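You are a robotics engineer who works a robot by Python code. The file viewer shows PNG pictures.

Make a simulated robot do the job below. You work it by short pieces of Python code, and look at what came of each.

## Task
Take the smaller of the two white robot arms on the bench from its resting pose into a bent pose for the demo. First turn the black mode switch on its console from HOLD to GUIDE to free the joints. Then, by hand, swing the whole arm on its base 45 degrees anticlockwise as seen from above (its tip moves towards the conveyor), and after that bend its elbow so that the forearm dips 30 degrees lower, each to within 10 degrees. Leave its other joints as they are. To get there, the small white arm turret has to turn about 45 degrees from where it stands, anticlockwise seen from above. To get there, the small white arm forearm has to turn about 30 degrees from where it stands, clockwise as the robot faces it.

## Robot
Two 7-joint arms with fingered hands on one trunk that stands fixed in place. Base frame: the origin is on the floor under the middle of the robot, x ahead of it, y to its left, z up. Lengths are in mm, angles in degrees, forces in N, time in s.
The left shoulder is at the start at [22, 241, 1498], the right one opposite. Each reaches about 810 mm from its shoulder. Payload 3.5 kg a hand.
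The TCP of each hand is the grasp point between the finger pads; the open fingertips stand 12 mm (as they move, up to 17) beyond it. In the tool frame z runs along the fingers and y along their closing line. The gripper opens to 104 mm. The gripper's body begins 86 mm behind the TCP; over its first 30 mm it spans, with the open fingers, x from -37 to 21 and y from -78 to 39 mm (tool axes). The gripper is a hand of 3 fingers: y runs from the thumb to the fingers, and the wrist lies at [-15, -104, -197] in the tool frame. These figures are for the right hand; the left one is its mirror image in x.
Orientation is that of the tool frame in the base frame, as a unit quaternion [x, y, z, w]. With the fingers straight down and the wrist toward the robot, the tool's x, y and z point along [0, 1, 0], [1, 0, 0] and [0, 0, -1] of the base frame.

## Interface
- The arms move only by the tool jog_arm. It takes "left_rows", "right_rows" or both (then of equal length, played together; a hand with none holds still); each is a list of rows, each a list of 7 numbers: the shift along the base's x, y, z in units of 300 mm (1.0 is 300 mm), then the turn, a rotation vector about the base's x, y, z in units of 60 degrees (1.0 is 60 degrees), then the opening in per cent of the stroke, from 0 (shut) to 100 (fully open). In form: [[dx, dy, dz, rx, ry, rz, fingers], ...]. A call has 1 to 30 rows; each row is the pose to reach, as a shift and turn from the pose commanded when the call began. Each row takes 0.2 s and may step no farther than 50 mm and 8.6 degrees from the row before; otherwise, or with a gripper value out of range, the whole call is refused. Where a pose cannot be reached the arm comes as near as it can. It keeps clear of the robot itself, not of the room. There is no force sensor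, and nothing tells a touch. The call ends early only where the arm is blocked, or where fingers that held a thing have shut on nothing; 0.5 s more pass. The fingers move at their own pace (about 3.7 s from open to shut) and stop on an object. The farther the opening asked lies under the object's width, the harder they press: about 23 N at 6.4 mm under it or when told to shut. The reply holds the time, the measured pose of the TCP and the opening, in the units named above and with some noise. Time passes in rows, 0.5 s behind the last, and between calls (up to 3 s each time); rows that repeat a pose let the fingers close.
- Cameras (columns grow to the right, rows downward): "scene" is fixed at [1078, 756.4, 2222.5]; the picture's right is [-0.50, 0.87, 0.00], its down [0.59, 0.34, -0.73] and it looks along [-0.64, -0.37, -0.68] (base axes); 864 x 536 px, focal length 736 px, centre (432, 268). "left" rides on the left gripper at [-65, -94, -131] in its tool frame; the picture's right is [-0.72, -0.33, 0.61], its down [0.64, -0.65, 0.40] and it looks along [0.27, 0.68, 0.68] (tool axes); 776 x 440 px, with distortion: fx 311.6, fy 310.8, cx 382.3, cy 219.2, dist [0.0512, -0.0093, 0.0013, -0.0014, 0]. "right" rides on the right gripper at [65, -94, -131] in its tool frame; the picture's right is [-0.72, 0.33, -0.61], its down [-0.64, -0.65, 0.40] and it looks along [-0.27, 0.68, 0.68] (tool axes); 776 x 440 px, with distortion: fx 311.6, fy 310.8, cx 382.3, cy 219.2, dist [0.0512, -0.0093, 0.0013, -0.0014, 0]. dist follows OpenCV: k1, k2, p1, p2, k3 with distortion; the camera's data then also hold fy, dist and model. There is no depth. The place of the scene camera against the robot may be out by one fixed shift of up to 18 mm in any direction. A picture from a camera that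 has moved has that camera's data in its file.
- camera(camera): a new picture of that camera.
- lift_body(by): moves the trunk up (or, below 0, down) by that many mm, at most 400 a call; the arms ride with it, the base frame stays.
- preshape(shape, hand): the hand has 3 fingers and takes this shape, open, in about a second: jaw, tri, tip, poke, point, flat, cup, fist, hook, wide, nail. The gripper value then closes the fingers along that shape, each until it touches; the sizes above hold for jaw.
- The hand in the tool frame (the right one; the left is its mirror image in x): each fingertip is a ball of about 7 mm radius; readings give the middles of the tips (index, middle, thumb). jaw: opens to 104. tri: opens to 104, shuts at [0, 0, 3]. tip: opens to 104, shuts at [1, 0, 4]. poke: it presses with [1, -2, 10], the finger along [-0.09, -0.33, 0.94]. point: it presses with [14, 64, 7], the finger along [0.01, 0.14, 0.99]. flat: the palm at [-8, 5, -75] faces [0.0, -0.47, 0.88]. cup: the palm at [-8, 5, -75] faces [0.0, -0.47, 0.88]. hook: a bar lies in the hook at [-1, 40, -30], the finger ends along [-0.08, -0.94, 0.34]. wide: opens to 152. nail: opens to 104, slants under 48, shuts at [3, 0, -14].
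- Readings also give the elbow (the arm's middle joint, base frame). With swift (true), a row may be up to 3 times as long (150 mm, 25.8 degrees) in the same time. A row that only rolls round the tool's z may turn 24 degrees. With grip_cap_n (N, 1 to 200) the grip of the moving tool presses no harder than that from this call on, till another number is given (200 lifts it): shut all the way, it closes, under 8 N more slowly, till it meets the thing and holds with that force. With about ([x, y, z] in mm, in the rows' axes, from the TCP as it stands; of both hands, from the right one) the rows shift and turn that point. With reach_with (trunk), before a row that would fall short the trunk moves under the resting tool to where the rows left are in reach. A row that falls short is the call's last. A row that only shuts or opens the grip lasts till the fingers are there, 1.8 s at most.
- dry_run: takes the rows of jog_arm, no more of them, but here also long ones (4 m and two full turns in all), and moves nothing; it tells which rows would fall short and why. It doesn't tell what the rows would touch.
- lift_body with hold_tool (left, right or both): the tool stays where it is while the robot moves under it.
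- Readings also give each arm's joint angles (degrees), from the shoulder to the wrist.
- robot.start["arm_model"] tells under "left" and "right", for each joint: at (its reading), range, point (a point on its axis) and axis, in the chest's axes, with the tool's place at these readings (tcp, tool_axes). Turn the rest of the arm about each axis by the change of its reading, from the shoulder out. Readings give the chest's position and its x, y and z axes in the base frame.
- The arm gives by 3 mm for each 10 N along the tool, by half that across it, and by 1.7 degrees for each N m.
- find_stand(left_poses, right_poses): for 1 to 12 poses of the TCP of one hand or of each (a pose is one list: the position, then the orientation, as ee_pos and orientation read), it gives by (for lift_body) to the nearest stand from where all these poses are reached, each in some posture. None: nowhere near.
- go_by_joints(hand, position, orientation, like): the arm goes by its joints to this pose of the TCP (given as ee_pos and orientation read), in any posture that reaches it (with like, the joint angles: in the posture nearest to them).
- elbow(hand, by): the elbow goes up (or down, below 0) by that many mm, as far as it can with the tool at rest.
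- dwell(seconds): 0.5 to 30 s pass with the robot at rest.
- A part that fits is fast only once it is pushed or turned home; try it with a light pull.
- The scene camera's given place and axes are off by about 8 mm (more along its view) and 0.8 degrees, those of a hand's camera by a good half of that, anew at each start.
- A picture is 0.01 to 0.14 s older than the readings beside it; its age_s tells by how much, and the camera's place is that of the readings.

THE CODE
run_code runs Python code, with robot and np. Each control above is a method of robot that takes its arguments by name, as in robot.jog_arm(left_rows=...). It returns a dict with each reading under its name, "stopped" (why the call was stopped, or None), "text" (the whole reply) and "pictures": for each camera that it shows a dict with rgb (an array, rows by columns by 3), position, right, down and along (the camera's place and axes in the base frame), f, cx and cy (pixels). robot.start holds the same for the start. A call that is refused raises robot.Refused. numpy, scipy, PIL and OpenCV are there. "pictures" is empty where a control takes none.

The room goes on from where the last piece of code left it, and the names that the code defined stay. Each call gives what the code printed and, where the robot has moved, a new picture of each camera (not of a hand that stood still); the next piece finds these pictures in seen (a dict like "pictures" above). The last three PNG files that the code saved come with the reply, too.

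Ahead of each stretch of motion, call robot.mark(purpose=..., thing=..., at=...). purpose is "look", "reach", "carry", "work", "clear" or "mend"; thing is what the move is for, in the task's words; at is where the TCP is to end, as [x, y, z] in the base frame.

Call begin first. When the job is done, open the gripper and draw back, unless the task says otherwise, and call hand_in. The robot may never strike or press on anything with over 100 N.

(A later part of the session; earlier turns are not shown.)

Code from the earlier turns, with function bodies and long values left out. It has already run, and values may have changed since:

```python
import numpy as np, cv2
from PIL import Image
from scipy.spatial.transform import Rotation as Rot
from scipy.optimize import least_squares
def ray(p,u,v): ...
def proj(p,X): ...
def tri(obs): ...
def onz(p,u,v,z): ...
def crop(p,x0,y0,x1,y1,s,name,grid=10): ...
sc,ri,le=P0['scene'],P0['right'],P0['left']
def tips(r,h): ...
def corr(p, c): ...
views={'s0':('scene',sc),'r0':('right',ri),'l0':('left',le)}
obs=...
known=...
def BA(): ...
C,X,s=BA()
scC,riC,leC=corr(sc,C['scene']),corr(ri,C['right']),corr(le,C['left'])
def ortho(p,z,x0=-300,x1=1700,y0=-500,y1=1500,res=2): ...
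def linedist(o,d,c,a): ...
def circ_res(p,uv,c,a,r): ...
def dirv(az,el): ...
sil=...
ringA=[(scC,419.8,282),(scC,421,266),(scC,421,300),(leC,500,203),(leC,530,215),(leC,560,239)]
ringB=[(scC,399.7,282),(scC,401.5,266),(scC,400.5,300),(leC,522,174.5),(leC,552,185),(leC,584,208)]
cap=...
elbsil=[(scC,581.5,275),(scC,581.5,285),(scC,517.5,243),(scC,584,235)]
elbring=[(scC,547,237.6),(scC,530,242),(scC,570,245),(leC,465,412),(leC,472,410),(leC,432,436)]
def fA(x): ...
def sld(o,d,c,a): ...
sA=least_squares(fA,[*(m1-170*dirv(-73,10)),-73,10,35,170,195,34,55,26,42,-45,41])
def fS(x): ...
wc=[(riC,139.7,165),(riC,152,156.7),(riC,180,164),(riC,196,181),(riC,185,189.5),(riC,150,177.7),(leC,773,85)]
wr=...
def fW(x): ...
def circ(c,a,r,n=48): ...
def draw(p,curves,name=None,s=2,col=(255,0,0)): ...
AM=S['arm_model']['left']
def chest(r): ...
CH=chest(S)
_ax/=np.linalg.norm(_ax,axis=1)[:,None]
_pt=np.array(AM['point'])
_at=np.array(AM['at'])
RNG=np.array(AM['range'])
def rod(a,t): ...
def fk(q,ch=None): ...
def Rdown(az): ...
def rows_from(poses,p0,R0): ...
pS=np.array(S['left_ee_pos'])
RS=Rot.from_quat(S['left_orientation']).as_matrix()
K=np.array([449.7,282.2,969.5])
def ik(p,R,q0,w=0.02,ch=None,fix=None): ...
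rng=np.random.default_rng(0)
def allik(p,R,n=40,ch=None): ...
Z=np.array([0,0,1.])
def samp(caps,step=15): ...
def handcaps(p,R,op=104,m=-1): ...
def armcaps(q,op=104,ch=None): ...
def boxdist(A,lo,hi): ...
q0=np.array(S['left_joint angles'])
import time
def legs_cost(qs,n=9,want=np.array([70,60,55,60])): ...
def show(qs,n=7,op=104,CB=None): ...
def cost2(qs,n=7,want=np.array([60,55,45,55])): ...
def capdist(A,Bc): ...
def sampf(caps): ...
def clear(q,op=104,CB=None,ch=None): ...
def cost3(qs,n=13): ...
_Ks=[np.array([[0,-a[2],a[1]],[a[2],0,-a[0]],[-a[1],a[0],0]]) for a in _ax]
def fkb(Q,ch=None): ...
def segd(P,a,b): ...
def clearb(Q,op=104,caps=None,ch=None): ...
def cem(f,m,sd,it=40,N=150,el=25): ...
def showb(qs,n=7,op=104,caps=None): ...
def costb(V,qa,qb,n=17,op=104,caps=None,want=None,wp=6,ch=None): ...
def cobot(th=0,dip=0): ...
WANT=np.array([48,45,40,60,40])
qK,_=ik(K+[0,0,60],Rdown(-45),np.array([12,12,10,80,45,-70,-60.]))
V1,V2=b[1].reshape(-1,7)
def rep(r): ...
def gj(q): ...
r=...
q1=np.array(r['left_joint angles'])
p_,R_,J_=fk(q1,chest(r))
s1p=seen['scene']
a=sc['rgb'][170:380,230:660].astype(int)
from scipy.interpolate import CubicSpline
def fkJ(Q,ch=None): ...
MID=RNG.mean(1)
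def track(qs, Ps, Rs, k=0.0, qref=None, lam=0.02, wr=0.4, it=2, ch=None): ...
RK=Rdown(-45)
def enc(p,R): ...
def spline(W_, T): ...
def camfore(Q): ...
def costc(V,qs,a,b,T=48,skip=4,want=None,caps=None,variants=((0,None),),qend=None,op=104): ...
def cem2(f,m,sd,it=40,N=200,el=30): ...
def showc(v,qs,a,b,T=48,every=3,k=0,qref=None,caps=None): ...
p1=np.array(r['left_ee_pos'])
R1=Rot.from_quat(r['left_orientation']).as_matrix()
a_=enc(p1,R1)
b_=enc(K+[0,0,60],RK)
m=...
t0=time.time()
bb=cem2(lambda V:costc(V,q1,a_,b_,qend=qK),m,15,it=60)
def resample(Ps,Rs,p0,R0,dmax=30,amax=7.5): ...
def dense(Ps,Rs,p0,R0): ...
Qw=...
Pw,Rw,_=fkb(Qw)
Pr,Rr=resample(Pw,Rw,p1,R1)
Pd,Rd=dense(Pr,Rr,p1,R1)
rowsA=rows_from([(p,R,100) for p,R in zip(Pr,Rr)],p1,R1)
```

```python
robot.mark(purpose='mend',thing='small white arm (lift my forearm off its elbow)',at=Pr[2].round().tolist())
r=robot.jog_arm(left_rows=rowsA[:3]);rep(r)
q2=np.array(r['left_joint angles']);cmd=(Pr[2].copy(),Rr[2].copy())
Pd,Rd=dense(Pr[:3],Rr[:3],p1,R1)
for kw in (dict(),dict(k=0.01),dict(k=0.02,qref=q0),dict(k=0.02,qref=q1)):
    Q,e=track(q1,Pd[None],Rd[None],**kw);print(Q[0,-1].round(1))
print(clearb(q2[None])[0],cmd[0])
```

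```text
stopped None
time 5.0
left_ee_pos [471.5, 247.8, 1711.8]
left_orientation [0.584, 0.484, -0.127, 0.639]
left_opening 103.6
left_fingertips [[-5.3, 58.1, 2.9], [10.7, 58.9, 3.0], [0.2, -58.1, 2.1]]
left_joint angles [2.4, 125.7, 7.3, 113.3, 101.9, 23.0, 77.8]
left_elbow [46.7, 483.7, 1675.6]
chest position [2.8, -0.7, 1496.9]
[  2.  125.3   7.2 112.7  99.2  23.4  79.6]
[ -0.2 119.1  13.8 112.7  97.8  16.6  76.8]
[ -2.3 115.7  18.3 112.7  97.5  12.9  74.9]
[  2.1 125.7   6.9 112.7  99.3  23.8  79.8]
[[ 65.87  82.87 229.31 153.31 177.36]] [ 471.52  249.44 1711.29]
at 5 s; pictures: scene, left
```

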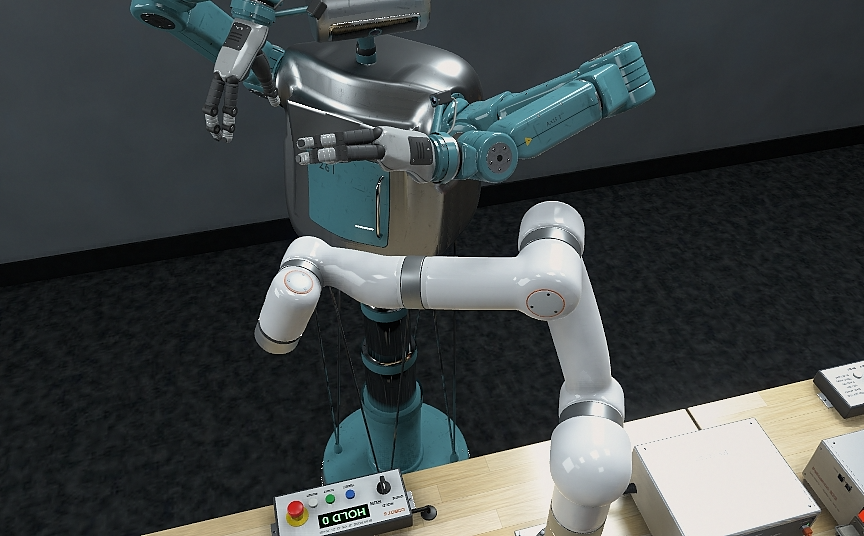

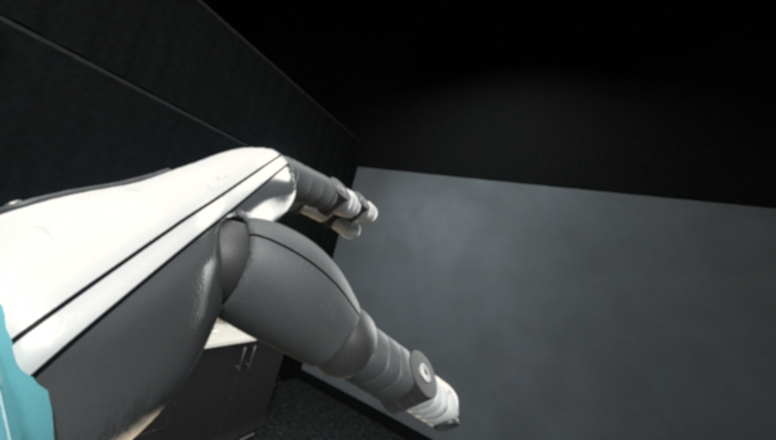

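```python
def costc(V,qs,a,b,T=48,want=None,caps=None,variants=({},),qend=None,op=104,wantcam=15):
    N=len(V);want=WANT if want is None else want
    W_=np.concatenate([np.tile(a,(N,1,1)),V.reshape(N,-1,6),np.tile(b,(N,1,1))],1)
    Ps,Rs=spline(W_,T)
    ang=np.degrees(np.arccos(np.clip((np.einsum('nkij,nkij->nk',Rs[:,1:],Rs[:,:-1])-1)/2,-1,1)))
    dl=np.linalg.norm(np.diff(Ps,axis=1),axis=2)
    cost=dl.sum(1)+2*ang.sum(1)+0.01*(dl**2).sum(1)+0.1*(ang**2).sum(1)+0.1*(np.diff(Ps,2,axis=1)**2).sum((1,2))+(np.maximum(0,min(a[2],b[2])-Ps[...,2])**2).sum(1)
    for kw in variants:
        Q,e=track(qs,Ps,Rs,**kw)
        c=clearb(Q.reshape(-1,7),op,caps)[0].reshape(N,T,5);cf=camfore(Q.reshape(-1,7)).reshape(N,T)
        v=np.maximum(0,want-c);mg=np.array([8,8,8,6,8,17,8]);lim=np.maximum(0,np.maximum(RNG[:,0]+mg-Q,Q-RNG[:,1]+mg))
        cc=6*(v.max(1)**2).sum(1)+0.05*(v**2).sum((1,2))+20*(lim.max(1)**2).sum(1)+20*np.maximum(0,e.max(1)-4)**2+np.linalg.norm(np.diff(Q,axis=1),axis=2).sum(1)+6*np.maximum(0,wantcam-cf.min(1))**2
        if qend is not None: cc+=0.05*((Q[:,-1]-qend)**2).sum(1)
        cost=cost+cc/len(variants)
    return cost
print('cam-forearm',camfore(np.array([q0,V1,V2,qK])))
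WANT=np.array([45,45,45,70,50])
a_=enc(*cmd)
m=np.concatenate([enc(*fk(np.array(q,float))[:2]) for q in ([-4,112,42,121,120,-32,45],[-2,67,61,136,133,-70,7],[-13,21,76,138,122,-97,-8],[-9,4,35,125,62,-91,-40])])
t0=time.time();VAR=({},dict(k=0.003),dict(k=0.005,qref=q2))
bb=cem2(lambda V:costc(V,q2,a_,b_,qend=qK,variants=VAR),m,12,it=55,N=160,el=25);print(bb[0],time.time()-t0)
Ps,Rs,Qp=showc(bb[1],q2,a_,b_,every=2);print(camfore(Qp).round(0))
Pr,Rr=resample(Ps,Rs,*cmd,dmax=35,amax=7.5);print(len(Pr))
rowsB=rows_from([(p,R,100) for p,R in zip(Pr,Rr)],*cmd)
print(robot.dry_run(left_rows=rowsB[:30])['text'])
```

```text
cam-forearm [34.42 29.88 -4.49 10.02]
2055.0111960212544 40.99238395690918
2 [ 473.  224. 1717.] z [ 0.5 -0.9 -0.2] q [  2. 131.  10. 113. 105.  18.  82.] el [  44.  466. 1698.] [ 94. 112. 226. 131. 177.] 0.7
4 [ 471.  202. 1721.] z [ 0.4 -0.9 -0.2] q [  2. 134.  13. 113. 107.  13.  87.] el [  44.  452. 1712.] [120. 139. 215. 109. 177.] 0.8
6 [ 463.  183. 1721.] z [ 0.4 -0.9 -0.3] q [  1. 132.  20. 114. 102.   4.  93.] el [  46.  456. 1708.] [130. 159. 208.  90. 177.] 2.2
8 [ 446.  171. 1716.] z [ 0.4 -0.9 -0.3] q [ -5. 123.  35. 115. 102. -10.  87.] el [  62.  485. 1671.] [110. 166. 201.  74. 176.] 4.4
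10 [ 418.  168. 1703.] z [ 0.3 -0.9 -0.4] q [ -8. 115.  43. 118. 111. -19.  72.] el [  65.  505. 1639.] [ 92. 159. 194.  70. 172.] 2.1
12 [ 376.  175. 1683.] z [ 0.2 -0.9 -0.5] q [-10. 106.  50. 122. 119. -27.  54.] el [  59.  525. 1594.] [ 71. 138. 176.  87. 165.] 2.8
14 [ 328.  188. 1656.] z [ 0.2 -0.8 -0.5] q [-11.  95.  55. 127. 128. -36.  36.] el [  47.  539. 1542.] [ 55. 113. 146.  82. 156.] 3.2
16 [ 278.  207. 1624.] z [ 0.1 -0.8 -0.6] q [ -8.  83.  58. 131. 134. -48.  22.] el [  35.  543. 1483.] [ 47.  89. 113.  94. 144.] 2.8
18 [ 234.  229. 1589.] z [ 0.1 -0.8 -0.7] q [ -6.  71.  61. 134. 137. -61.  14.] el [  27.  534. 1421.] [ 47.  71.  98. 129. 108.] 1.7
20 [ 201.  250. 1553.] z [ 0.1 -0.7 -0.7] q [ -7.  59.  66. 137. 139. -73.  10.] el [  18.  513. 1366.] [ 48.  57. 102. 171.  84.] 1.4
22 [ 181.  270. 1516.] z [ 0.1 -0.7 -0.7] q [ -9.  49.  71. 138. 140. -82.   8.] el [   2.  485. 1320.] [ 46.  48.  97. 211.  65.] 1.4
24 [ 174.  286. 1478.] z [ 0.1 -0.7 -0.7] q [-13.  39.  75. 139. 137. -89.   6.] el [ -19.  453. 1285.] [ 45.  45. 107. 244.  59.] 1.4
26 [ 178.  298. 1438.] z [ 0.1 -0.7 -0.7] q [-16.  31.  75. 138. 132. -93.   3.] el [ -41.  419. 1261.] [ 51.  46. 125. 274.  55.] 1.4
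28 [ 190.  305. 1395.] z [ 0.1 -0.7 -0.7] q [-19.  24.  72. 138. 124. -95.  -0.] el [ -58.  388. 1245.] [ 61.  56. 138. 303.  51.] 1.5
30 [ 209.  305. 1350.] z [ 0.2 -0.7 -0.7] q [-20.  19.  67. 138. 114. -95.  -5.] el [ -66.  361. 1234.] [ 61.  61. 128. 330.  51.] 1.7
32 [ 233.  300. 1303.] z [ 0.2 -0.7 -0.7] q [-21.  14.  59. 138. 102. -93. -10.] el [ -67.  340. 1225.] [ 56.  60. 107. 356.  60.] 1.9
34 [ 260.  291. 1256.] z [ 0.2 -0.6 -0.8] q [-20.  12.  49. 136.  89. -91. -16.] el [ -61.  324. 1218.] [ 47.  60.  91. 384.  75.] 2.2
36 [ 290.  282. 1211.] z [ 0.1 -0.5 -0.8] q [-18.  11.  40. 133.  76. -87. -21.] el [ -49.  314. 1212.] [ 45.  58.  81. 407.  98.] 2.3
38 [ 319.  274. 1170.] z [ 0.1 -0.4 -0.9] q [-15.  11.  31. 127.  65. -84. -25.] el [ -31.  311. 1207.] [ 53.  66.  78. 420. 121.] 2.0
40 [ 347.  270. 1134.] z [ 0.1 -0.3 -0.9] q [-11.  12.  24. 121.  57. -81. -30.] el [  -9.  313. 1205.] [ 66.  80.  80. 426. 140.] 1.5
42 [ 374.  269. 1104.] z [ 0.1 -0.2 -1. ] q [ -6.  13.  18. 113.  52. -79. -35.] el [  17.  319. 1205.] [ 82.  96.  86. 428. 150.] 1.2
44 [ 400.  272. 1077.] z [ 0.  -0.2 -1. ] q [ -0.  15.  13. 104.  49. -77. -40.] el [  46.  326. 1207.] [100. 114.  93. 433. 152.] 1.1
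46 [ 425.  277. 1053.] z [ 0.  -0.1 -1. ] q [  6.  17.   8.  94.  47. -75. -46.] el [  76.  331. 1213.] [121. 134.  98. 442. 152.] 1.2
48 [ 450.  282. 1030.] z [ 0.  0. -1.] q [ 12.  18.   3.  84.  46. -73. -53.] el [ 109.  333. 1222.] [131. 156. 100. 452. 152.] 1.3
min [44.66 44.69 77.83 70.1  50.22]
[34. 34. 34. 34. 34. 34. 34. 34. 34. 34. 34. 34. 34. 34. 34. 34. 34. 34. 35. 35. 34. 34. 33. 32. 31. 30. 29. 28. 27. 25. 24. 23. 21. 20. 19. 19. 18. 18. 18.
 17. 17. 17. 16. 15. 15. 14. 14. 14.]
30
every row is in reach
left fingertips at the last pose, as now bent (base frame): [[487.0, 237.0, 1028.0], [500.0, 249.0, 1027.0], [408.0, 324.0, 1029.0]]
at 5 s; pictures: scene
```

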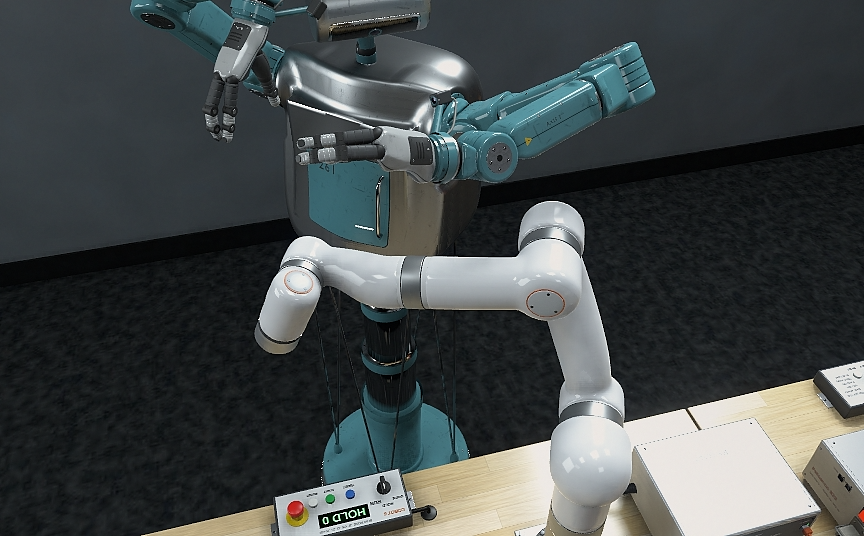

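```python
def sub(Pr,Rr,p0,R0,m=4):
    from scipy.spatial.transform import Slerp
    P=np.vstack([p0,Pr]);s=np.arange(len(P));u=np.linspace(0,s[-1],m*len(Pr)+1)[1:]
    return np.stack([np.interp(u,s,P[:,i]) for i in range(3)],1),Slerp(s,Rot.from_matrix(np.concatenate([R0[None],Rr])))(u).as_matrix()
def predict(q,Pr,Rr,c,caps=None,op=104,**kw):
    Pd,Rd=sub(Pr,Rr,*c);Q,e=track(q,Pd[None],Rd[None],**kw);cl=clearb(Q[0],op,caps)[0];return Q[0,3::4],cl,e.max()
for kw in (dict(),dict(lam=0.005),dict(lam=0.06),dict(k=0.002),dict(k=0.005,qref=q0),dict(k=0.005,qref=q2),dict(wr=0.15)):
    Q,cl,e=predict(q2,Pr,Rr,cmd,**kw);print(Q[6].round(0),Q[14].round(0),Q[-1].round(0),cl.min(0).round(0),e.round(1))
idx=list(range(16))+list(range(17,30,2))
poses=[(Pr[i],Rr[i],100) for i in idx]+[(K+[0,0,-3],RK,30),(K+[0,0,-3],Rdown(-20),0),(K+[0,0,-3],Rdown(10),0)]
print(robot.dry_run(left_rows=rows_from(poses,*cmd))['text'])
print(Pr.round(0))
```

```text
[-10.  92.  55. 128. 129. -38.  33.] [-15.  34.  75. 139. 135. -91.   5.] [ 12.  18.   3.  84.  46. -73. -53.] [44. 44. 80. 71. 50.] 5.0
[-10.  92.  55. 128. 129. -38.  33.] [-15.  34.  75. 139. 135. -91.   4.] [ 12.  18.   3.  84.  46. -73. -52.] [44. 44. 83. 71. 50.] 6.3
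[ -7.  93.  52. 128. 129. -38.  33.] [-13.  34.  75. 139. 134. -93.   6.] [ 12.  17.   4.  84.  45. -74. -54.] [44. 44. 73. 65. 50.] 12.7
[ -8.  93.  53. 128. 129. -38.  32.] [ -9.  33.  74. 139. 133. -96.   9.] [ 12.  18.   3.  84.  46. -73. -53.] [43. 44. 66. 71. 49.] 4.0
[ -6.  93.  51. 128. 130. -38.  32.] [ -9.  33.  74. 139. 134. -95.   8.] [ 12.  26.  -7.  84.  53. -66. -47.] [42. 44. 84. 71. 49.] 1.8
[ -6.  93.  51. 128. 130. -38.  32.] [-10.  33.  75. 139. 134. -95.   8.] [ 16.  38. -24.  84.  63. -55. -38.] [42. 44. 97. 71. 50.] 5.0
[ -8.  92.  53. 128. 129. -38.  33.] [-14.  34.  75. 139. 135. -92.   5.] [ 12.  17.   4.  84.  45. -73. -53.] [44. 44. 76. 70. 50.] 4.2
every row is in reach
left fingertips at the last pose, as now bent (base frame): [[508.0, 287.0, 965.0], [506.0, 304.0, 964.0], [392.0, 272.0, 966.0]]
[[ 473.  218. 1718.]
 [ 465.  186. 1721.]
 [ 438.  169. 1712.]
 [ 406.  169. 1698.]
 [ 376.  175. 1683.]
 [ 346.  183. 1667.]
 [ 318.  192. 1650.]
 [ 290.  202. 1632.]
 [ 263.  214. 1613.]
 [ 238.  226. 1593.]
 [ 215.  240. 1571.]
 [ 196.  254. 1546.]
 [ 182.  269. 1518.]
 [ 175.  282. 1487.]
 [ 175.  294. 1455.]
 [ 182.  302. 1422.]
 [ 193.  305. 1389.]
 [ 206.  305. 1357.]
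 [ 221.  303. 1326.]
 [ 237.  298. 1296.]
 [ 254.  293. 1267.]
 [ 272.  287. 1238.]
 [ 291.  281. 1209.]
 [ 311.  276. 1181.]
 [ 332.  271. 1154.]
 [ 353.  269. 1127.]
 [ 376.  270. 1102.]
 [ 400.  272. 1077.]
 [ 425.  277. 1053.]
 [ 450.  282. 1030.]]
at 5 s; pictures: scene
```

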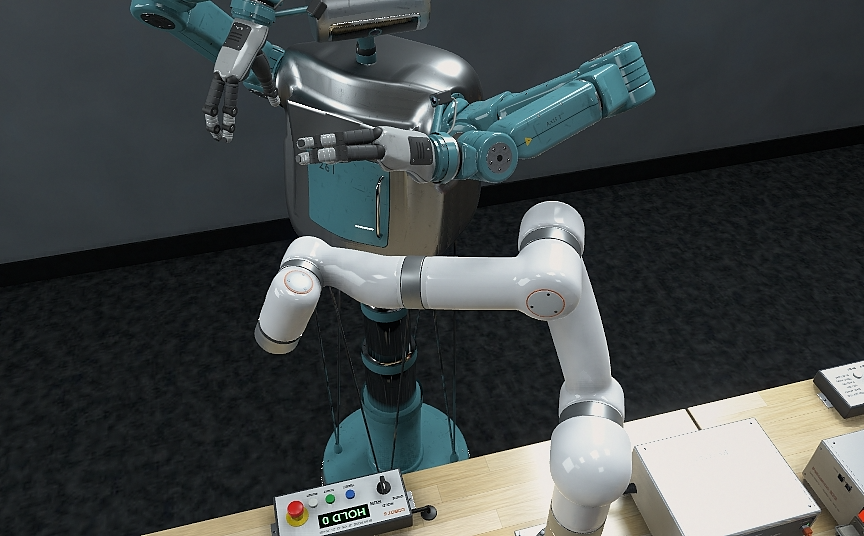

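```python
def go(Pp,Rp,g,**kw):
    global cmd,r
    g=np.broadcast_to(g,(len(Pp),))
    r=robot.jog_arm(left_rows=rows_from(list(zip(Pp,Rp,g)),*cmd),**kw)
    if r['stopped'] is None: cmd=(np.array(Pp[-1],float),np.array(Rp[-1]))
    else: cmd=meas(r)
    return r
def meas(r): return np.array(r['left_ee_pos']),Rot.from_quat(r['left_orientation']).as_matrix()
def qnow(): return np.array(r['left_joint angles'])
Qpred,_,_=predict(q2,Pr,Rr,cmd)
gB=np.interp(np.arange(30),[0,15],[96,32])
robot.mark(purpose='reach',thing='black mode switch',at=[450,282,967])
for i0,i1 in ((0,7),(7,16),(16,30)):
    go(Pr[i0:i1],Rr[i0:i1],gB[i0:i1]);print(i1,r['stopped'],r['time'],r['left_ee_pos'],qnow(),Qpred[i1-1].round(0),r['chest position'])
    if r['stopped'] or np.abs(qnow()-Qpred[i1-1]).max()>12 or np.linalg.norm(meas(r)[0]-cmd[0])>6: print(r['text']);break
    if i1<30:
        _,cl,e=predict(qnow(),Pr[i1:],Rr[i1:],cmd);print(cl.min(0),e)
        if cl[:,:2].min()<32: break
rep(r)
```

```text
7 None 6.9 [316.2, 190.1, 1650.9] [ -7.6  92.5  53.3 128.1 128.5 -38.4  33.9] [-10.  92.  55. 128. 129. -38.  33.] [3.4, -0.3, 1497.5]
[44.11 44.25 75.07 83.25 49.75] 0.4783441713407429
16 None 9.4 [181.9, 299.9, 1424.7] [-16.   27.9  74.5 138.7 129.5 -94.8   3.8] [-18.  28.  74. 138. 130. -94.   2.] [3.2, -0.0, 1497.2]
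[ 44.51  50.56  73.11 290.55  49.7 ] 0.4043810599655169
30 None 12.8 [449.1, 280.8, 1030.1] [ 11.8  19.6   1.1  83.9  47.1 -71.2 -51.2] [ 12.  18.   3.  84.  46. -73. -53.] [1.6, 1.4, 1497.6]
stopped None
time 12.8
left_ee_pos [449.1, 280.8, 1030.1]
left_orientation [0.923, 0.385, 0.003, 0.0]
left_opening 33.1
left_fingertips [[-5.8, 24.5, 4.1], [11.0, 23.6, 3.9], [0.5, -25.2, 3.5]]
left_joint angles [11.8, 19.6, 1.1, 83.9, 47.1, -71.2, -51.2]
left_elbow [105.6, 341.9, 1224.9]
chest position [1.6, 1.4, 1497.6]
at 13 s; pictures: scene, left
```

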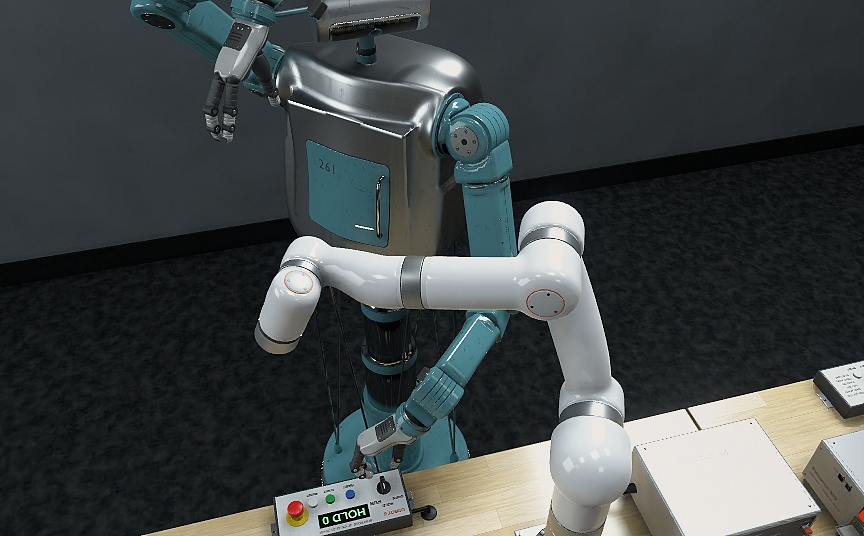

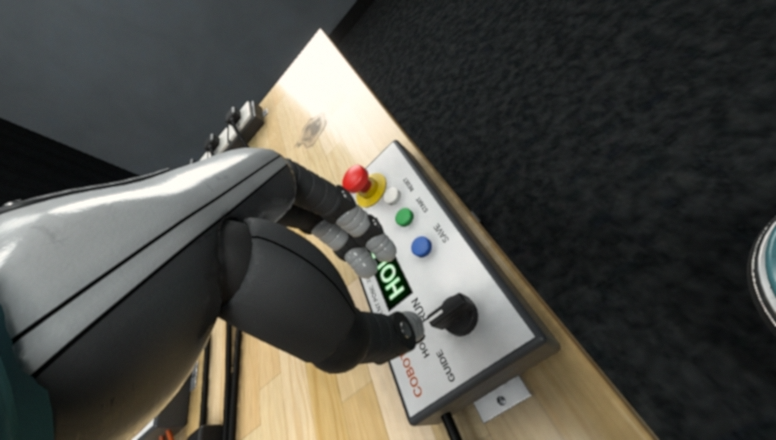

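```python
l1,s1=seen['left'],seen['scene'];r1=r
l1C=corr(l1,C['left'])
for n in ('pnl','pfl','pnr','dnl','blue','green','white','estop','tab','ncorner'): print(n,proj(l1C,X[n])[0])
print('tips',proj(l1C,tips(r,'left')),proj(scC,tips(r,'left')))
print('K',proj(l1C,[K,[459.8,291.5,969.1],[439.7,272.4,969.5]]))
crop(l1,335,215,565,435,5,'a.png');crop(l1,390,270,500,350,12,'b.png');crop(l1,300,10,460,290,4,'c.png')
```

```text
pnl [536.78 338.07]
pfl [411.22 417.69]
pnr [395.11 143.05]
dnl [413.87 293.67]
blue [421.7  247.21]
green [404.44 217.61]
white [391.28 195.83]
estop [353.86 177.99]
tab [500.67 400.69]
ncorner [322.52  29.71]
tips [[388.09 248.17]
 [368.58 266.19]
 [412.61 328.12]] [[367.25 464.95]
 [369.55 472.4 ]
 [394.05 461.43]]
K [[444.74 310.21]
 [429.22 320.98]
 [461.25 298.37]]
at 13 s; pictures: a.png, b.png, c.png
```

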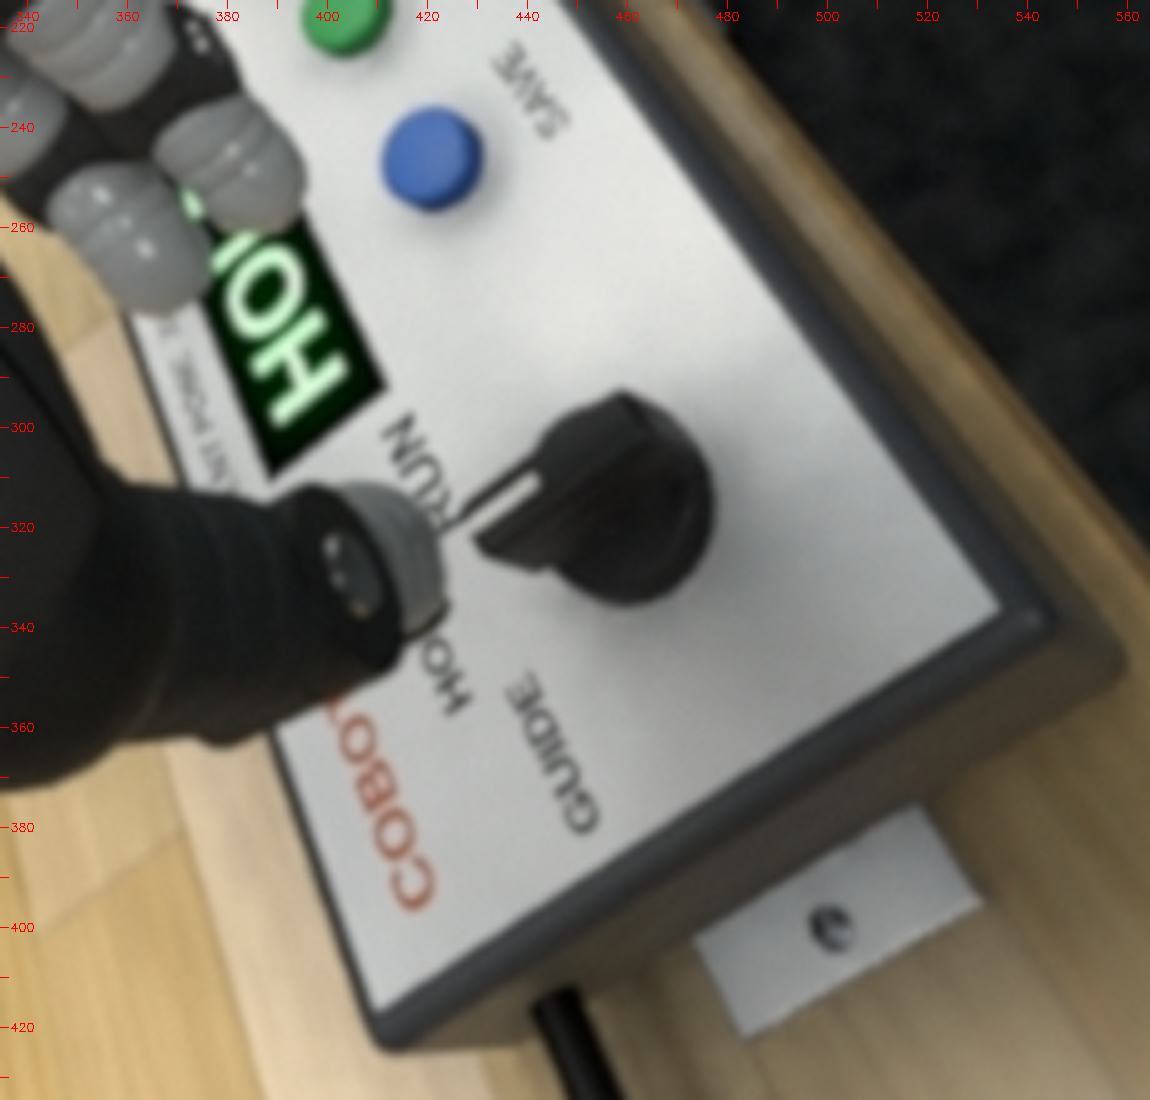

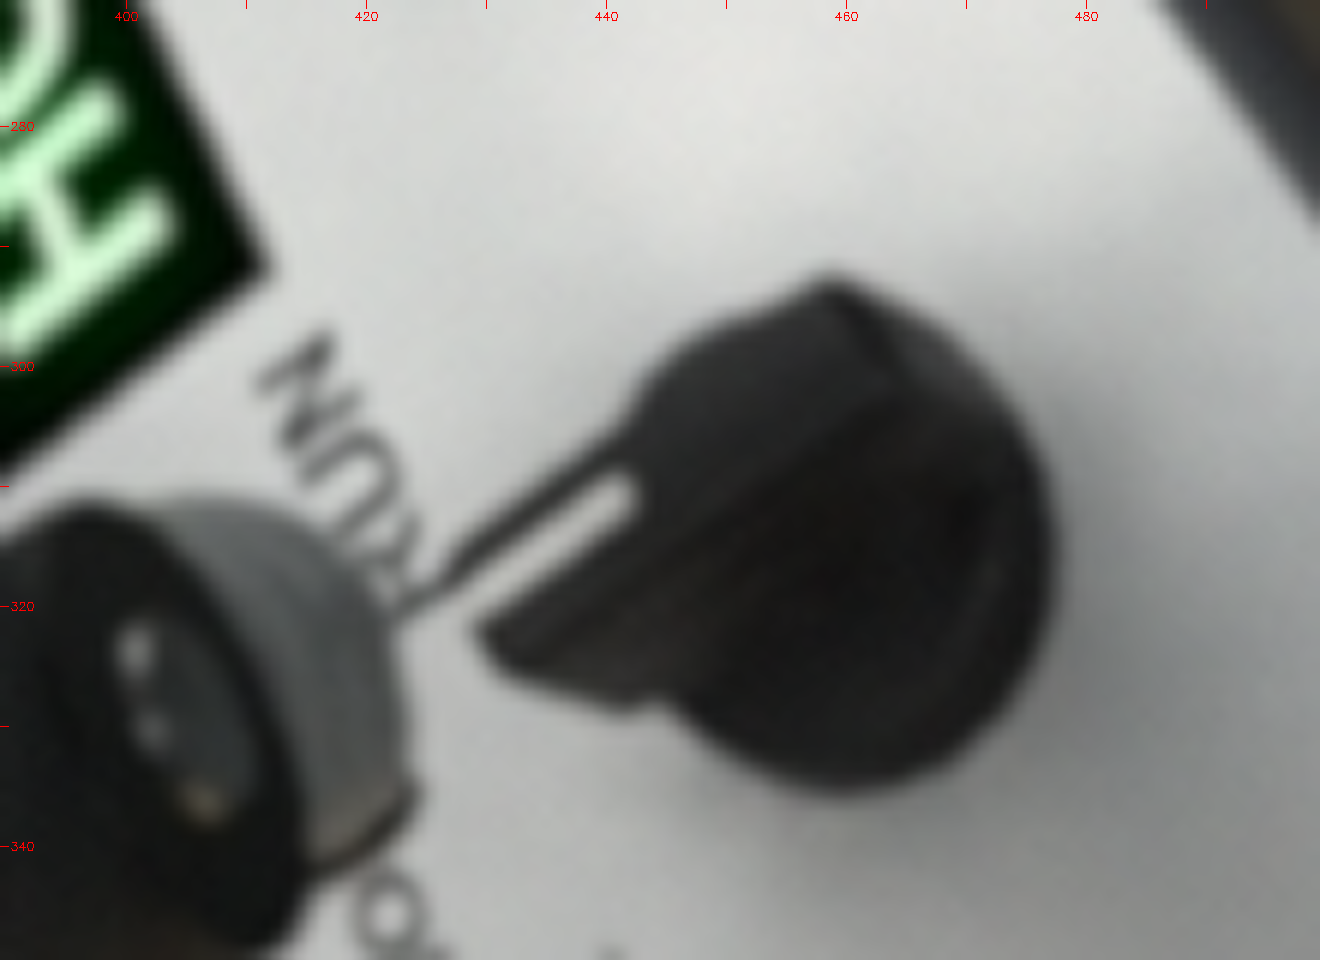

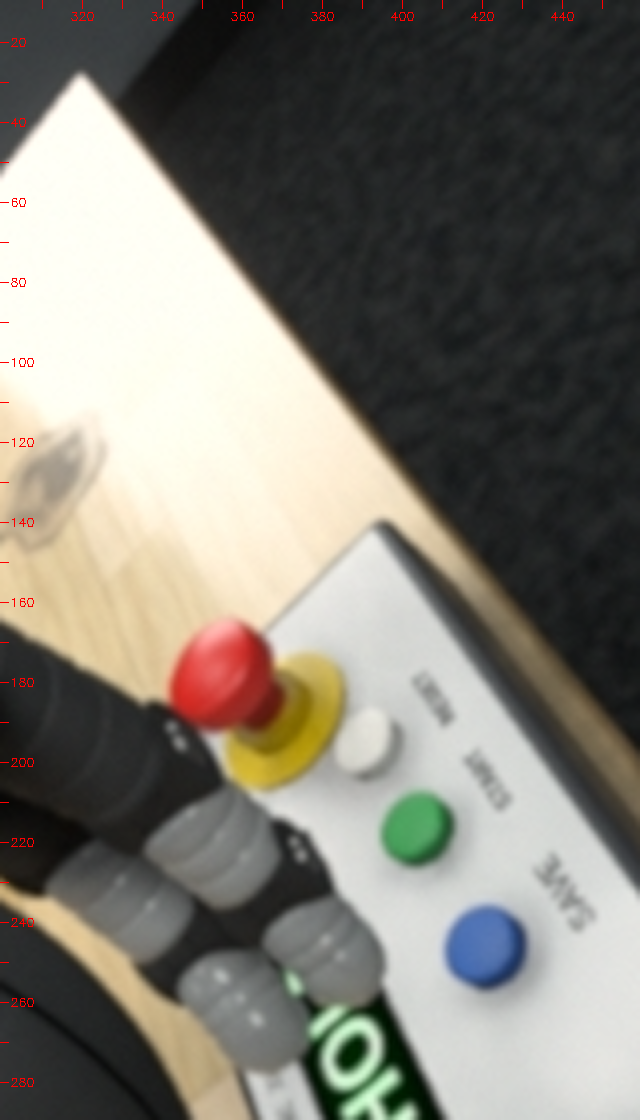

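```python
views['l1']=('left',l1)
for n,uv in dict(pnl=(534.5,336),pfl=(410.5,417.3),pnr=(393.3,141.5),dnl=(412,292),dfl=(388.3,309.8),blue=(420,245.2),green=(403,216),white=(390,194.3),tab=(500.6,399.9),ncorner=(319.8,27.2)).items(): obs[n]['l1']=uv
obs['wi']={'s0':(383,482.3),'r0':(81.4,248.3),'l0':(631.7,293.6),'l1':(442.3,309.8)}
obs['wo']={'s0':(383.8,488),'r0':(81.7,242.7),'l0':(623.7,292.5),'l1':(427.7,320)}
obs['br']={'s0':(381.4,475.3),'r0':(81.5,256.5),'l1':(460.5,297.3)}
known+=[('l1',tips(r1,'left')[i],uv,1.5) for i,uv in enumerate([(384,249.5),(364.5,265.5)])]
Xold=X;Cold=C
C,X,s=BA();print(C,np.sqrt(np.mean(s.fun[18:]**2)),np.abs(s.fun).max(),s.fun[-4:])
for n in ('pnl','pfl','pnr','dnl','wi','wo','br','w1','bpc'):print(n,X[n],X[n]-Xold.get(n,X[n]))
l1C=corr(l1,C['left'])
Kc=(X['wo']+X['br'])/2;print('bar centre',Kc,np.degrees(np.arctan2(*(X['wo']-X['br'])[1::-1])))
zc=X['dnl'][2]
bot=[(477.5,315),(474,326),(467,333.5),(459,336),(450,333),(475,305)]
sK=least_squares(lambda x:[circ_res(l1C,uv,np.array([x[0],x[1],zc]),Z,x[2]) for uv in bot],[450,282,14]);print(sK.x,sK.fun)
sK2=least_squares(lambda x:[circ_res(l1C,uv,np.array([sK.x[0],sK.x[1],x[0]]),Z,sK.x[2]) for uv in [(442.5,301.5),(446,297.7),(450,296)]],[955]);print('skirt top',sK2.x)
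print('bar corners',[onz(l1C,*uv,Kc[2]).round(1) for uv in [(458.5,292),(463.5,303),(427,316),(431.5,326)]])
print('labels',[np.degrees(np.arctan2(*(onz(l1C,*uv,zc)-Kc)[1::-1])) for uv in [(445,365)]])
```

```text
{'scene': array([ 4.67, -6.69, 17.78,  0.52, -0.26,  0.23]), 'right': array([ 1.04,  1.15,  3.98, -0.1 , -0.04, -0.47]), 'left': array([ 1.79, -3.52,  1.63,  0.04, -0.22,  0.3 ])} 0.309806823764907 1.3487197743794535 [ 0.68 -0.67  0.66  0.68]
pnl [398.26 281.89 948.85] [-0.88 -1.43  2.18]
pfl [469.25 353.49 947.89] [-1.69 -1.32  0.51]
pnr [568.05 111.84 949.55] [-1.41 -0.41  2.01]
dnl [491.92 271.92 949.42] [-1.39 -1.32  1.82]
wi [449.36 281.82 970.23] [0. 0. 0.]
wo [458.36 290.38 970.27] [0. 0. 0.]
br [438.29 271.21 970.06] [0. 0. 0.]
w1 [ 494.53  210.09 1513.53] [-0.92 -0.61 -0.44]
bpc [383.75 530.89 911.06] [-1.35 -2.12  0.97]
bar centre [448.33 280.8  970.16] 43.678162330390826
[448.56 280.45  14.14] [ 0.22 -0.36  0.01  0.33 -0.19 -0.02]
skirt top [951.53]
bar corners [array([440.3, 268.2, 970.2]), array([435.4, 274.5, 970.2]), array([459.7, 288.1, 970.2]), array([454.6, 293.5, 970.2])]
labels [np.float64(85.91543605923803)]
at 13 s; pictures: none, as the robot has not moved
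```

```python
cmd=meas(r)
Kg=np.array([448.4,280.7,967.5])
def kp(az): R=Rdown(az);return Kg-1.0*R[:,0],R
pg,Rg=kp(-45)
Pp=[pg+[0,0,dz] for dz in (42,22,8,0)]
go(Pp+[pg],[Rg]*5,[32,32,32,32,0]);rep(r)
```

```text
stopped None
time 16.0
left_ee_pos [448.1, 281.3, 968.3]
left_orientation [0.923, 0.386, -0.002, 0.001]
left_opening 5.2
left_fingertips [[-5.7, 7.0, 3.4], [10.8, 7.2, 2.9], [0.5, -11.5, 2.9]]
left_joint angles [13.2, 17.4, -0.3, 70.0, 48.9, -62.1, -60.1]
left_elbow [113.1, 329.5, 1224.3]
chest position [2.0, 1.3, 1497.6]
at 16 s; pictures: scene, left
```

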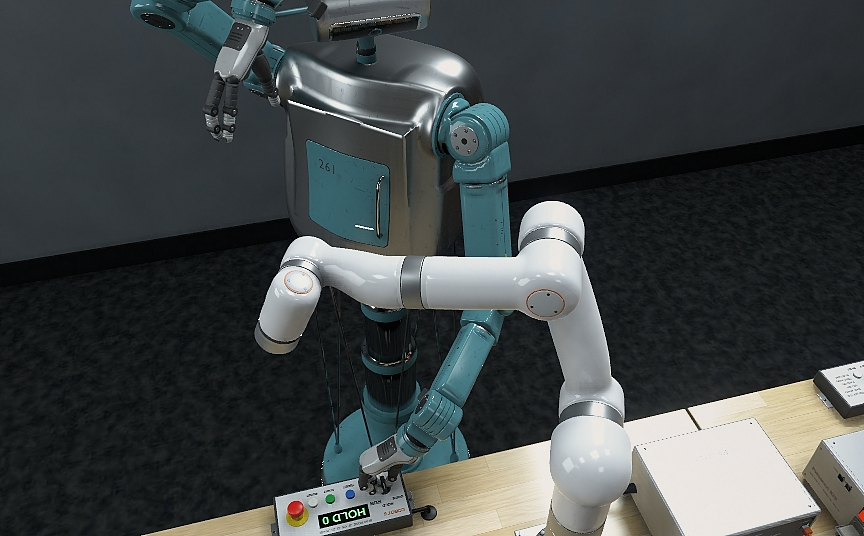

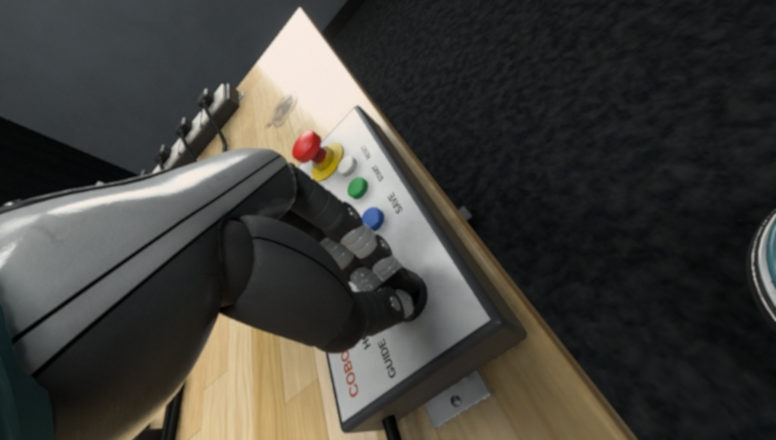

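```python
pc,Rc=cmd
piv=pc+Rc@np.array([1.0,-2.0,0])
Rs_=[rod(Z,np.radians(a)) for a in (5,12,20,28,35,41,45)]
Pp=np.array([piv+R@(pc-piv) for R in Rs_]);Rp=np.array([R@Rc for R in Rs_])
Q,cl,e=predict(qnow(),Pp,Rp,cmd,op=10);print(Q[-1],cl.min(0))
robot.mark(purpose='work',thing='black mode switch',at=Pp[-1].round().tolist())
go(Pp,Rp,0);rep(r)
s2=robot.camera(camera='scene')['pictures']['scene'];r2=robot.camera(camera='right')['pictures']['right']
crop(s2,260,435,450,536,6,'a.png');crop(r2,0,180,260,330,4,'b.png')
```

```text
[  4.43  -0.31  10.98  85.08   7.13 -52.8  -13.74] [138.61 163.48  11.22 463.78 169.1 ]
stopped None
time 17.9
left_ee_pos [450.1, 284.6, 967.8]
left_orientation [0.706, 0.709, -0.001, 0.002]
left_opening 2.3
left_fingertips [[-11.5, 3.6, 2.2], [10.8, 7.2, 2.9], [-0.3, -12.4, 2.6]]
left_joint angles [3.7, 10.1, -0.8, 84.8, 10.2, -51.0, 0.2]
left_elbow [69.7, 293.8, 1201.5]
chest position [2.3, 0.7, 1498.8]
at 18 s; pictures: scene, left, a.png, b.png
```

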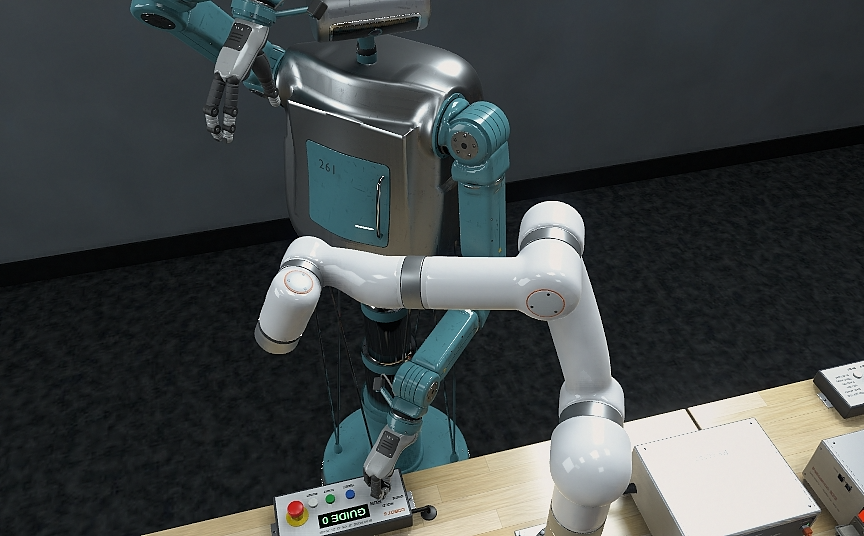

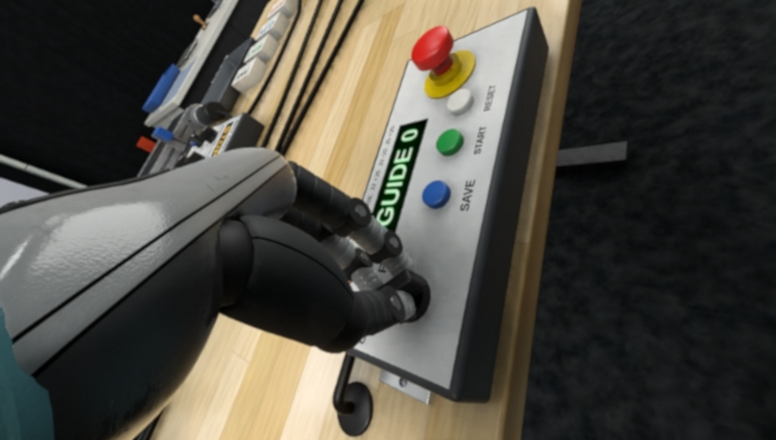

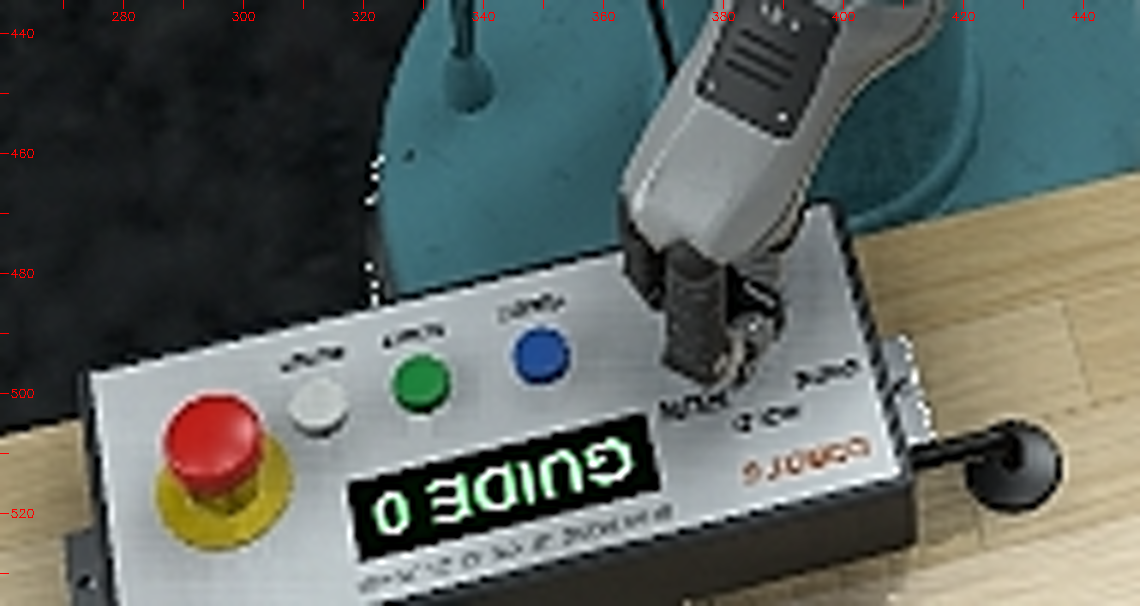

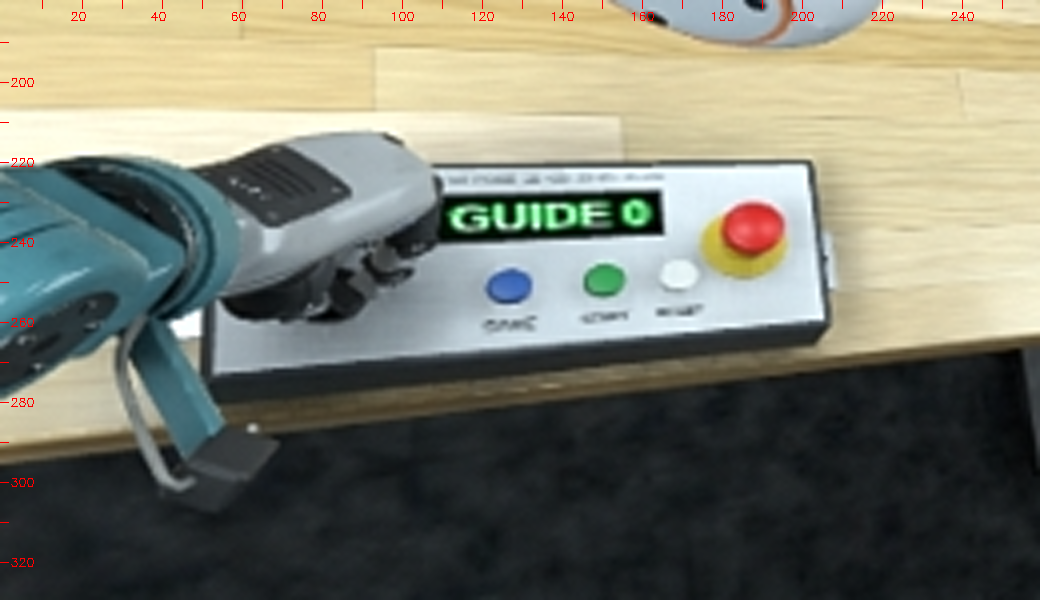

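```python
# my thumb and fingers in the tool frame, from the start picture
leC=corr(le,C['left']);scC=corr(sc,C['scene']);riC=corr(ri,C['right'])
for nm,uv,hw,x in [('thenar',(285,285),52,0),('knuckle',(355,345),29,0),('ip',(405,380),27,0),('idx base',(292,185),24,-10),('idx pip',(340,198),17,-8)]:
    o,d=ray(leC,*uv);o=RS.T@(o-pS);d=RS.T@d;t=(x-o[0])/d[0];P=o+t*d;rad=hw/311*t
    print(nm,P.round(0),round(rad),'gap',round(np.hypot(P[1],P[2]+20)-rad-37))
# refit the white arm with the refined cameras
sw=lambda L:[({id(o):n for o,n in _map}[id(p)],u,v) for p,u,v in L]
_map=[(sil[0][0],scC),(sil[-1][0],leC),(wc[0][0],riC)]
sil,ringA,ringB,cap,elbsil,elbring,wc,wr=[sw(L) for L in (sil,ringA,ringB,cap,elbsil,elbring,wc,wr)]
sA=least_squares(fA,sA.x);print(sA.x,np.abs(sA.fun).max())
E0=sA.x[:3];az0,el0=sA.x[3:5];f0=dirv(az0,el0);n0=dirv(az0+90,0);h0=dirv(az0,0);up0=np.cross(f0,n0)
zb=X['bpc'][2];a=onz(leC,545.9,396.1,zb+2);b=onz(leC,487.7,374.8,zb+2);Bc=(a+b)/2+np.cross(Z,b-a)/2;print('base from screws',Bc)
pts=np.array([onz(leC,u,v,zb+8)[:2] for u,v in [(489,388),(497,383.5),(506,382),(516,384),(526,390),(535,402),(541,417),(543,430)]])
print('flange',least_squares(lambda x:np.linalg.norm(pts-x[:2],axis=1)-x[2],[385,630,60]).x)
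print([round(sld(*ray(scC,*uv),Bc,Z),1) for uv in [(549.5,465),(631,462),(551,503),(607,515),(545,528),(601,533)]])
```

```text
thenar [  0. -22. -68.] 19 gap -3
knuckle [  0. -41. -40.] 12 gap -3
ip [  0. -52. -15.] 12 gap 3
idx base [-10.  28. -65.] 11 gap 5
idx pip [ -8.  50. -26.] 10 gap 3
[ 348.31  516.85 1518.37  -69.23   -7.11   36.84  170.61  198.76   35.15   37.32  -24.74   47.38  -48.3    42.45] 1.5381324175138005
base from screws [384.32 636.   913.06]
flange [385.29 635.18  64.68]
[np.float64(-58.8), np.float64(58.4), np.float64(-45.2), np.float64(47.3), np.float64(-47.1), np.float64(46.3)]
at 18 s; pictures: none, as the robot has not moved
```

```python
B=np.array([384.7,635.7,905]);Sh=np.array([B[0],B[1],1220.])
def grasp(beta,s=148,dep=14):
    c=cobot();b=np.radians(beta);z=np.cos(b)*c['n']+np.sin(b)*c['up'];y=-np.sin(b)*c['n']+np.cos(b)*c['up']
    R=np.stack([np.cross(y,z),y,z],1);return c['E']+s*c['f']+dep*z,R
def about(pose,pt,ax,angs):
    Rs=[rod(ax,np.radians(a)) for a in angs];return np.array([pt+R@(pose[0]-pt) for R in Rs]),np.array([R@pose[1] for R in Rs])
for beta in (-15,0,10,20,30,40):
    g=grasp(beta);pre=(g[0]-75*g[1][:,2],g[1])
    qp,e=ik(*pre,np.array([-20,25,0,135,0,-20,0.]));print('beta',beta,'pre',qp.round(0),round(e,1),clearb(qp[None])[0].round(0))
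    Q,cl,e=predict(qp,np.array([g[0]]),np.array([g[1]]),pre);print('   grasp',Q[-1].round(0),cl[-1].round(0))
    P1,R1_=about(g,B,Z,np.linspace(3,45,15));Q,cl,e=predict(Q[-1],P1,R1_,g,caps=cobot(45)['caps']);print('   swing',Q[7].round(0),Q[-1].round(0),cl[-1].round(0),round(e,1),camfore(Q).min().round())
    c=cobot(45);P2,R2_=about((P1[-1],R1_[-1]),c['E'],c['n'],np.linspace(3,30,10));Q,cl,e=predict(Q[-1],P2,R2_,(P1[-1],R1_[-1]),caps=cobot(45,30)['caps']);print('   dip',P2[-1].round(0),Q[-1].round(0),cl[-1].round(0),round(e,1),camfore(Q).min().round())
    P3=np.array([P2[-1]-k*R2_[-1][:,2] for k in (40,80,120)]);Q,cl,e=predict(Q[-1],P3,np.array([R2_[-1]]*3),(P2[-1],R2_[-1]),caps=cobot(45,30)['caps']);print('   back',Q[-1].round(0),cl[-1].round(0),round(e,1))
```

```text
beta -15 pre [  8. -10.  40. 143.  53. -37. -54.] 97.7 [[ 46. -11. -27. 304. 112.]]
   grasp [ 18. -17.  36. 144.  27. -54. -43.] [ 57. -47. -48. 287. 109.]
   swing [ 33. -23.  28. 123. -23. -22. -30.] [ 73. -23.  73.  94. -44.  19. -43.] [-45. -59. 116. 171. 183.] 227.1 32.0
   dip [ 554.  491. 1426.] [ 49. -23.  52.  99. -22.   0. -74.] [  1. -35.  66. 267. 183.] 184.5 35.0
   back [  43.  -23.   40.  116.  -15.   16. -106.] [-20. -53.  47. 263. 175.] 379.6
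beta 0 pre [-18.   7.  24. 143.  45.   6. -40.] 50.6 [[ 84.  -0.  57. 285. 112.]]
   grasp [  2.  -4.  29. 142.  42. -20. -44.] [ 61.  -4.   1. 283. 114.]
   swing [ 25. -19.  27. 117.  18.  -2. -60.] [ 47. -17.  37.  84.  10.  25. -72.] [ 61.  -4.  68. 281. 183.] 0.2 35.0
   dip [ 556.  490. 1429.] [ 31. -13.  34.  98.   3.   3. -77.] [ 30.  -4.  14. 342. 183.] 0.0 35.0
   back [ 20. -23.  25. 115.  -1.   6. -86.] [ 77.  31. -40. 288. 176.] 83.4
beta 10 pre [-20.   5.  23. 143.  17.  14. -14.] 14.7 [[ 96.  26.  44. 273. 112.]]
   grasp [ -5.   8.  23. 135.  18.   4. -15.] [ 67.  -4.  63. 285. 135.]
   swing [ 21. -10.  23. 111.   0.  12. -35.] [ 45. -13.  37.  79.  -6.  34. -53.] [ 67.  -4.  66. 302. 183.] 0.2 35.0
   dip [ 558.  489. 1431.] [ 25.  -4.  28.  96. -13.  10. -51.] [ 19.  -4.  18. 377. 183.] 0.1 35.0
   back [ 12. -21.  22. 113. -18.  12. -58.] [100.  63. -58. 316. 177.] 0.4
beta 20 pre [-19.   4.  23. 137.   7.  27.  -4.] 0.0 [[ 97.  36.  38. 273. 131.]]
   grasp [ -4.   9.  22. 127.   7.  20.  -4.] [ 68.  -4.  67. 283. 155.]
   swing [ 21.  -5.  23. 104.  -5.  26. -26.] [ 44.  -6.  34.  71.  -9.  45. -46.] [ 68.  -4.  73. 324. 183.] 0.2 35.0
   dip [ 559.  488. 1433.] [ 22.   4.  26.  92. -18.  20. -40.] [ -1.  -4.  47. 410. 183.] 0.1 35.0
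   back [  7. -11.  22. 110. -21.  21. -45.] [ 78.  52. -41. 337. 180.] 0.3
beta 30 pre [-15.   7.  21. 126.   8.  44.  -5.] 0.0 [[ 91.  36.  55. 282. 158.]]
   grasp [ -1.  12.  20. 118.   8.  36.  -6.] [ 69.  -4.  81. 282. 171.]
   swing [ 22.   3.  20.  95.  -1.  41. -27.] [ 43.   3.  27.  61.  -5.  57. -46.] [ 64.  -4.  95. 347. 183.] 0.2 35.0
   dip [ 559.  487. 1435.] [ 20.  13.  22.  85. -13.  31. -38.] [-22.  -9.  87. 416. 183.] 0.1 35.0
   back [  3.  -0.  21. 103. -15.  33. -43.] [ 50.  42.  17. 358. 183.] 0.3
beta 40 pre [-10.  11.  19. 114.   8.  59.  -6.] 0.0 [[ 87.  36.  73. 293. 176.]]
   grasp [  3.  15.  18. 109.   9.  51.  -6.] [ 70.  -4.  94. 283. 180.]
   swing [ 24.   9.  18.  85.  -0.  55. -26.] [ 46.  11.  22.  48.  -5.  71. -44.] [ 39.  -4. 126. 353. 183.] 0.3 35.0
   dip [ 560.  485. 1436.] [ 21.  20.  18.  77. -12.  43. -36.] [-37. -24. 122. 421. 183.] 0.1 35.0
   back [  2.  10.  21.  94. -12.  46. -41.] [  6.  17.  68. 374. 183.] 0.2
at 18 s; pictures: none, as the robot has not moved
```

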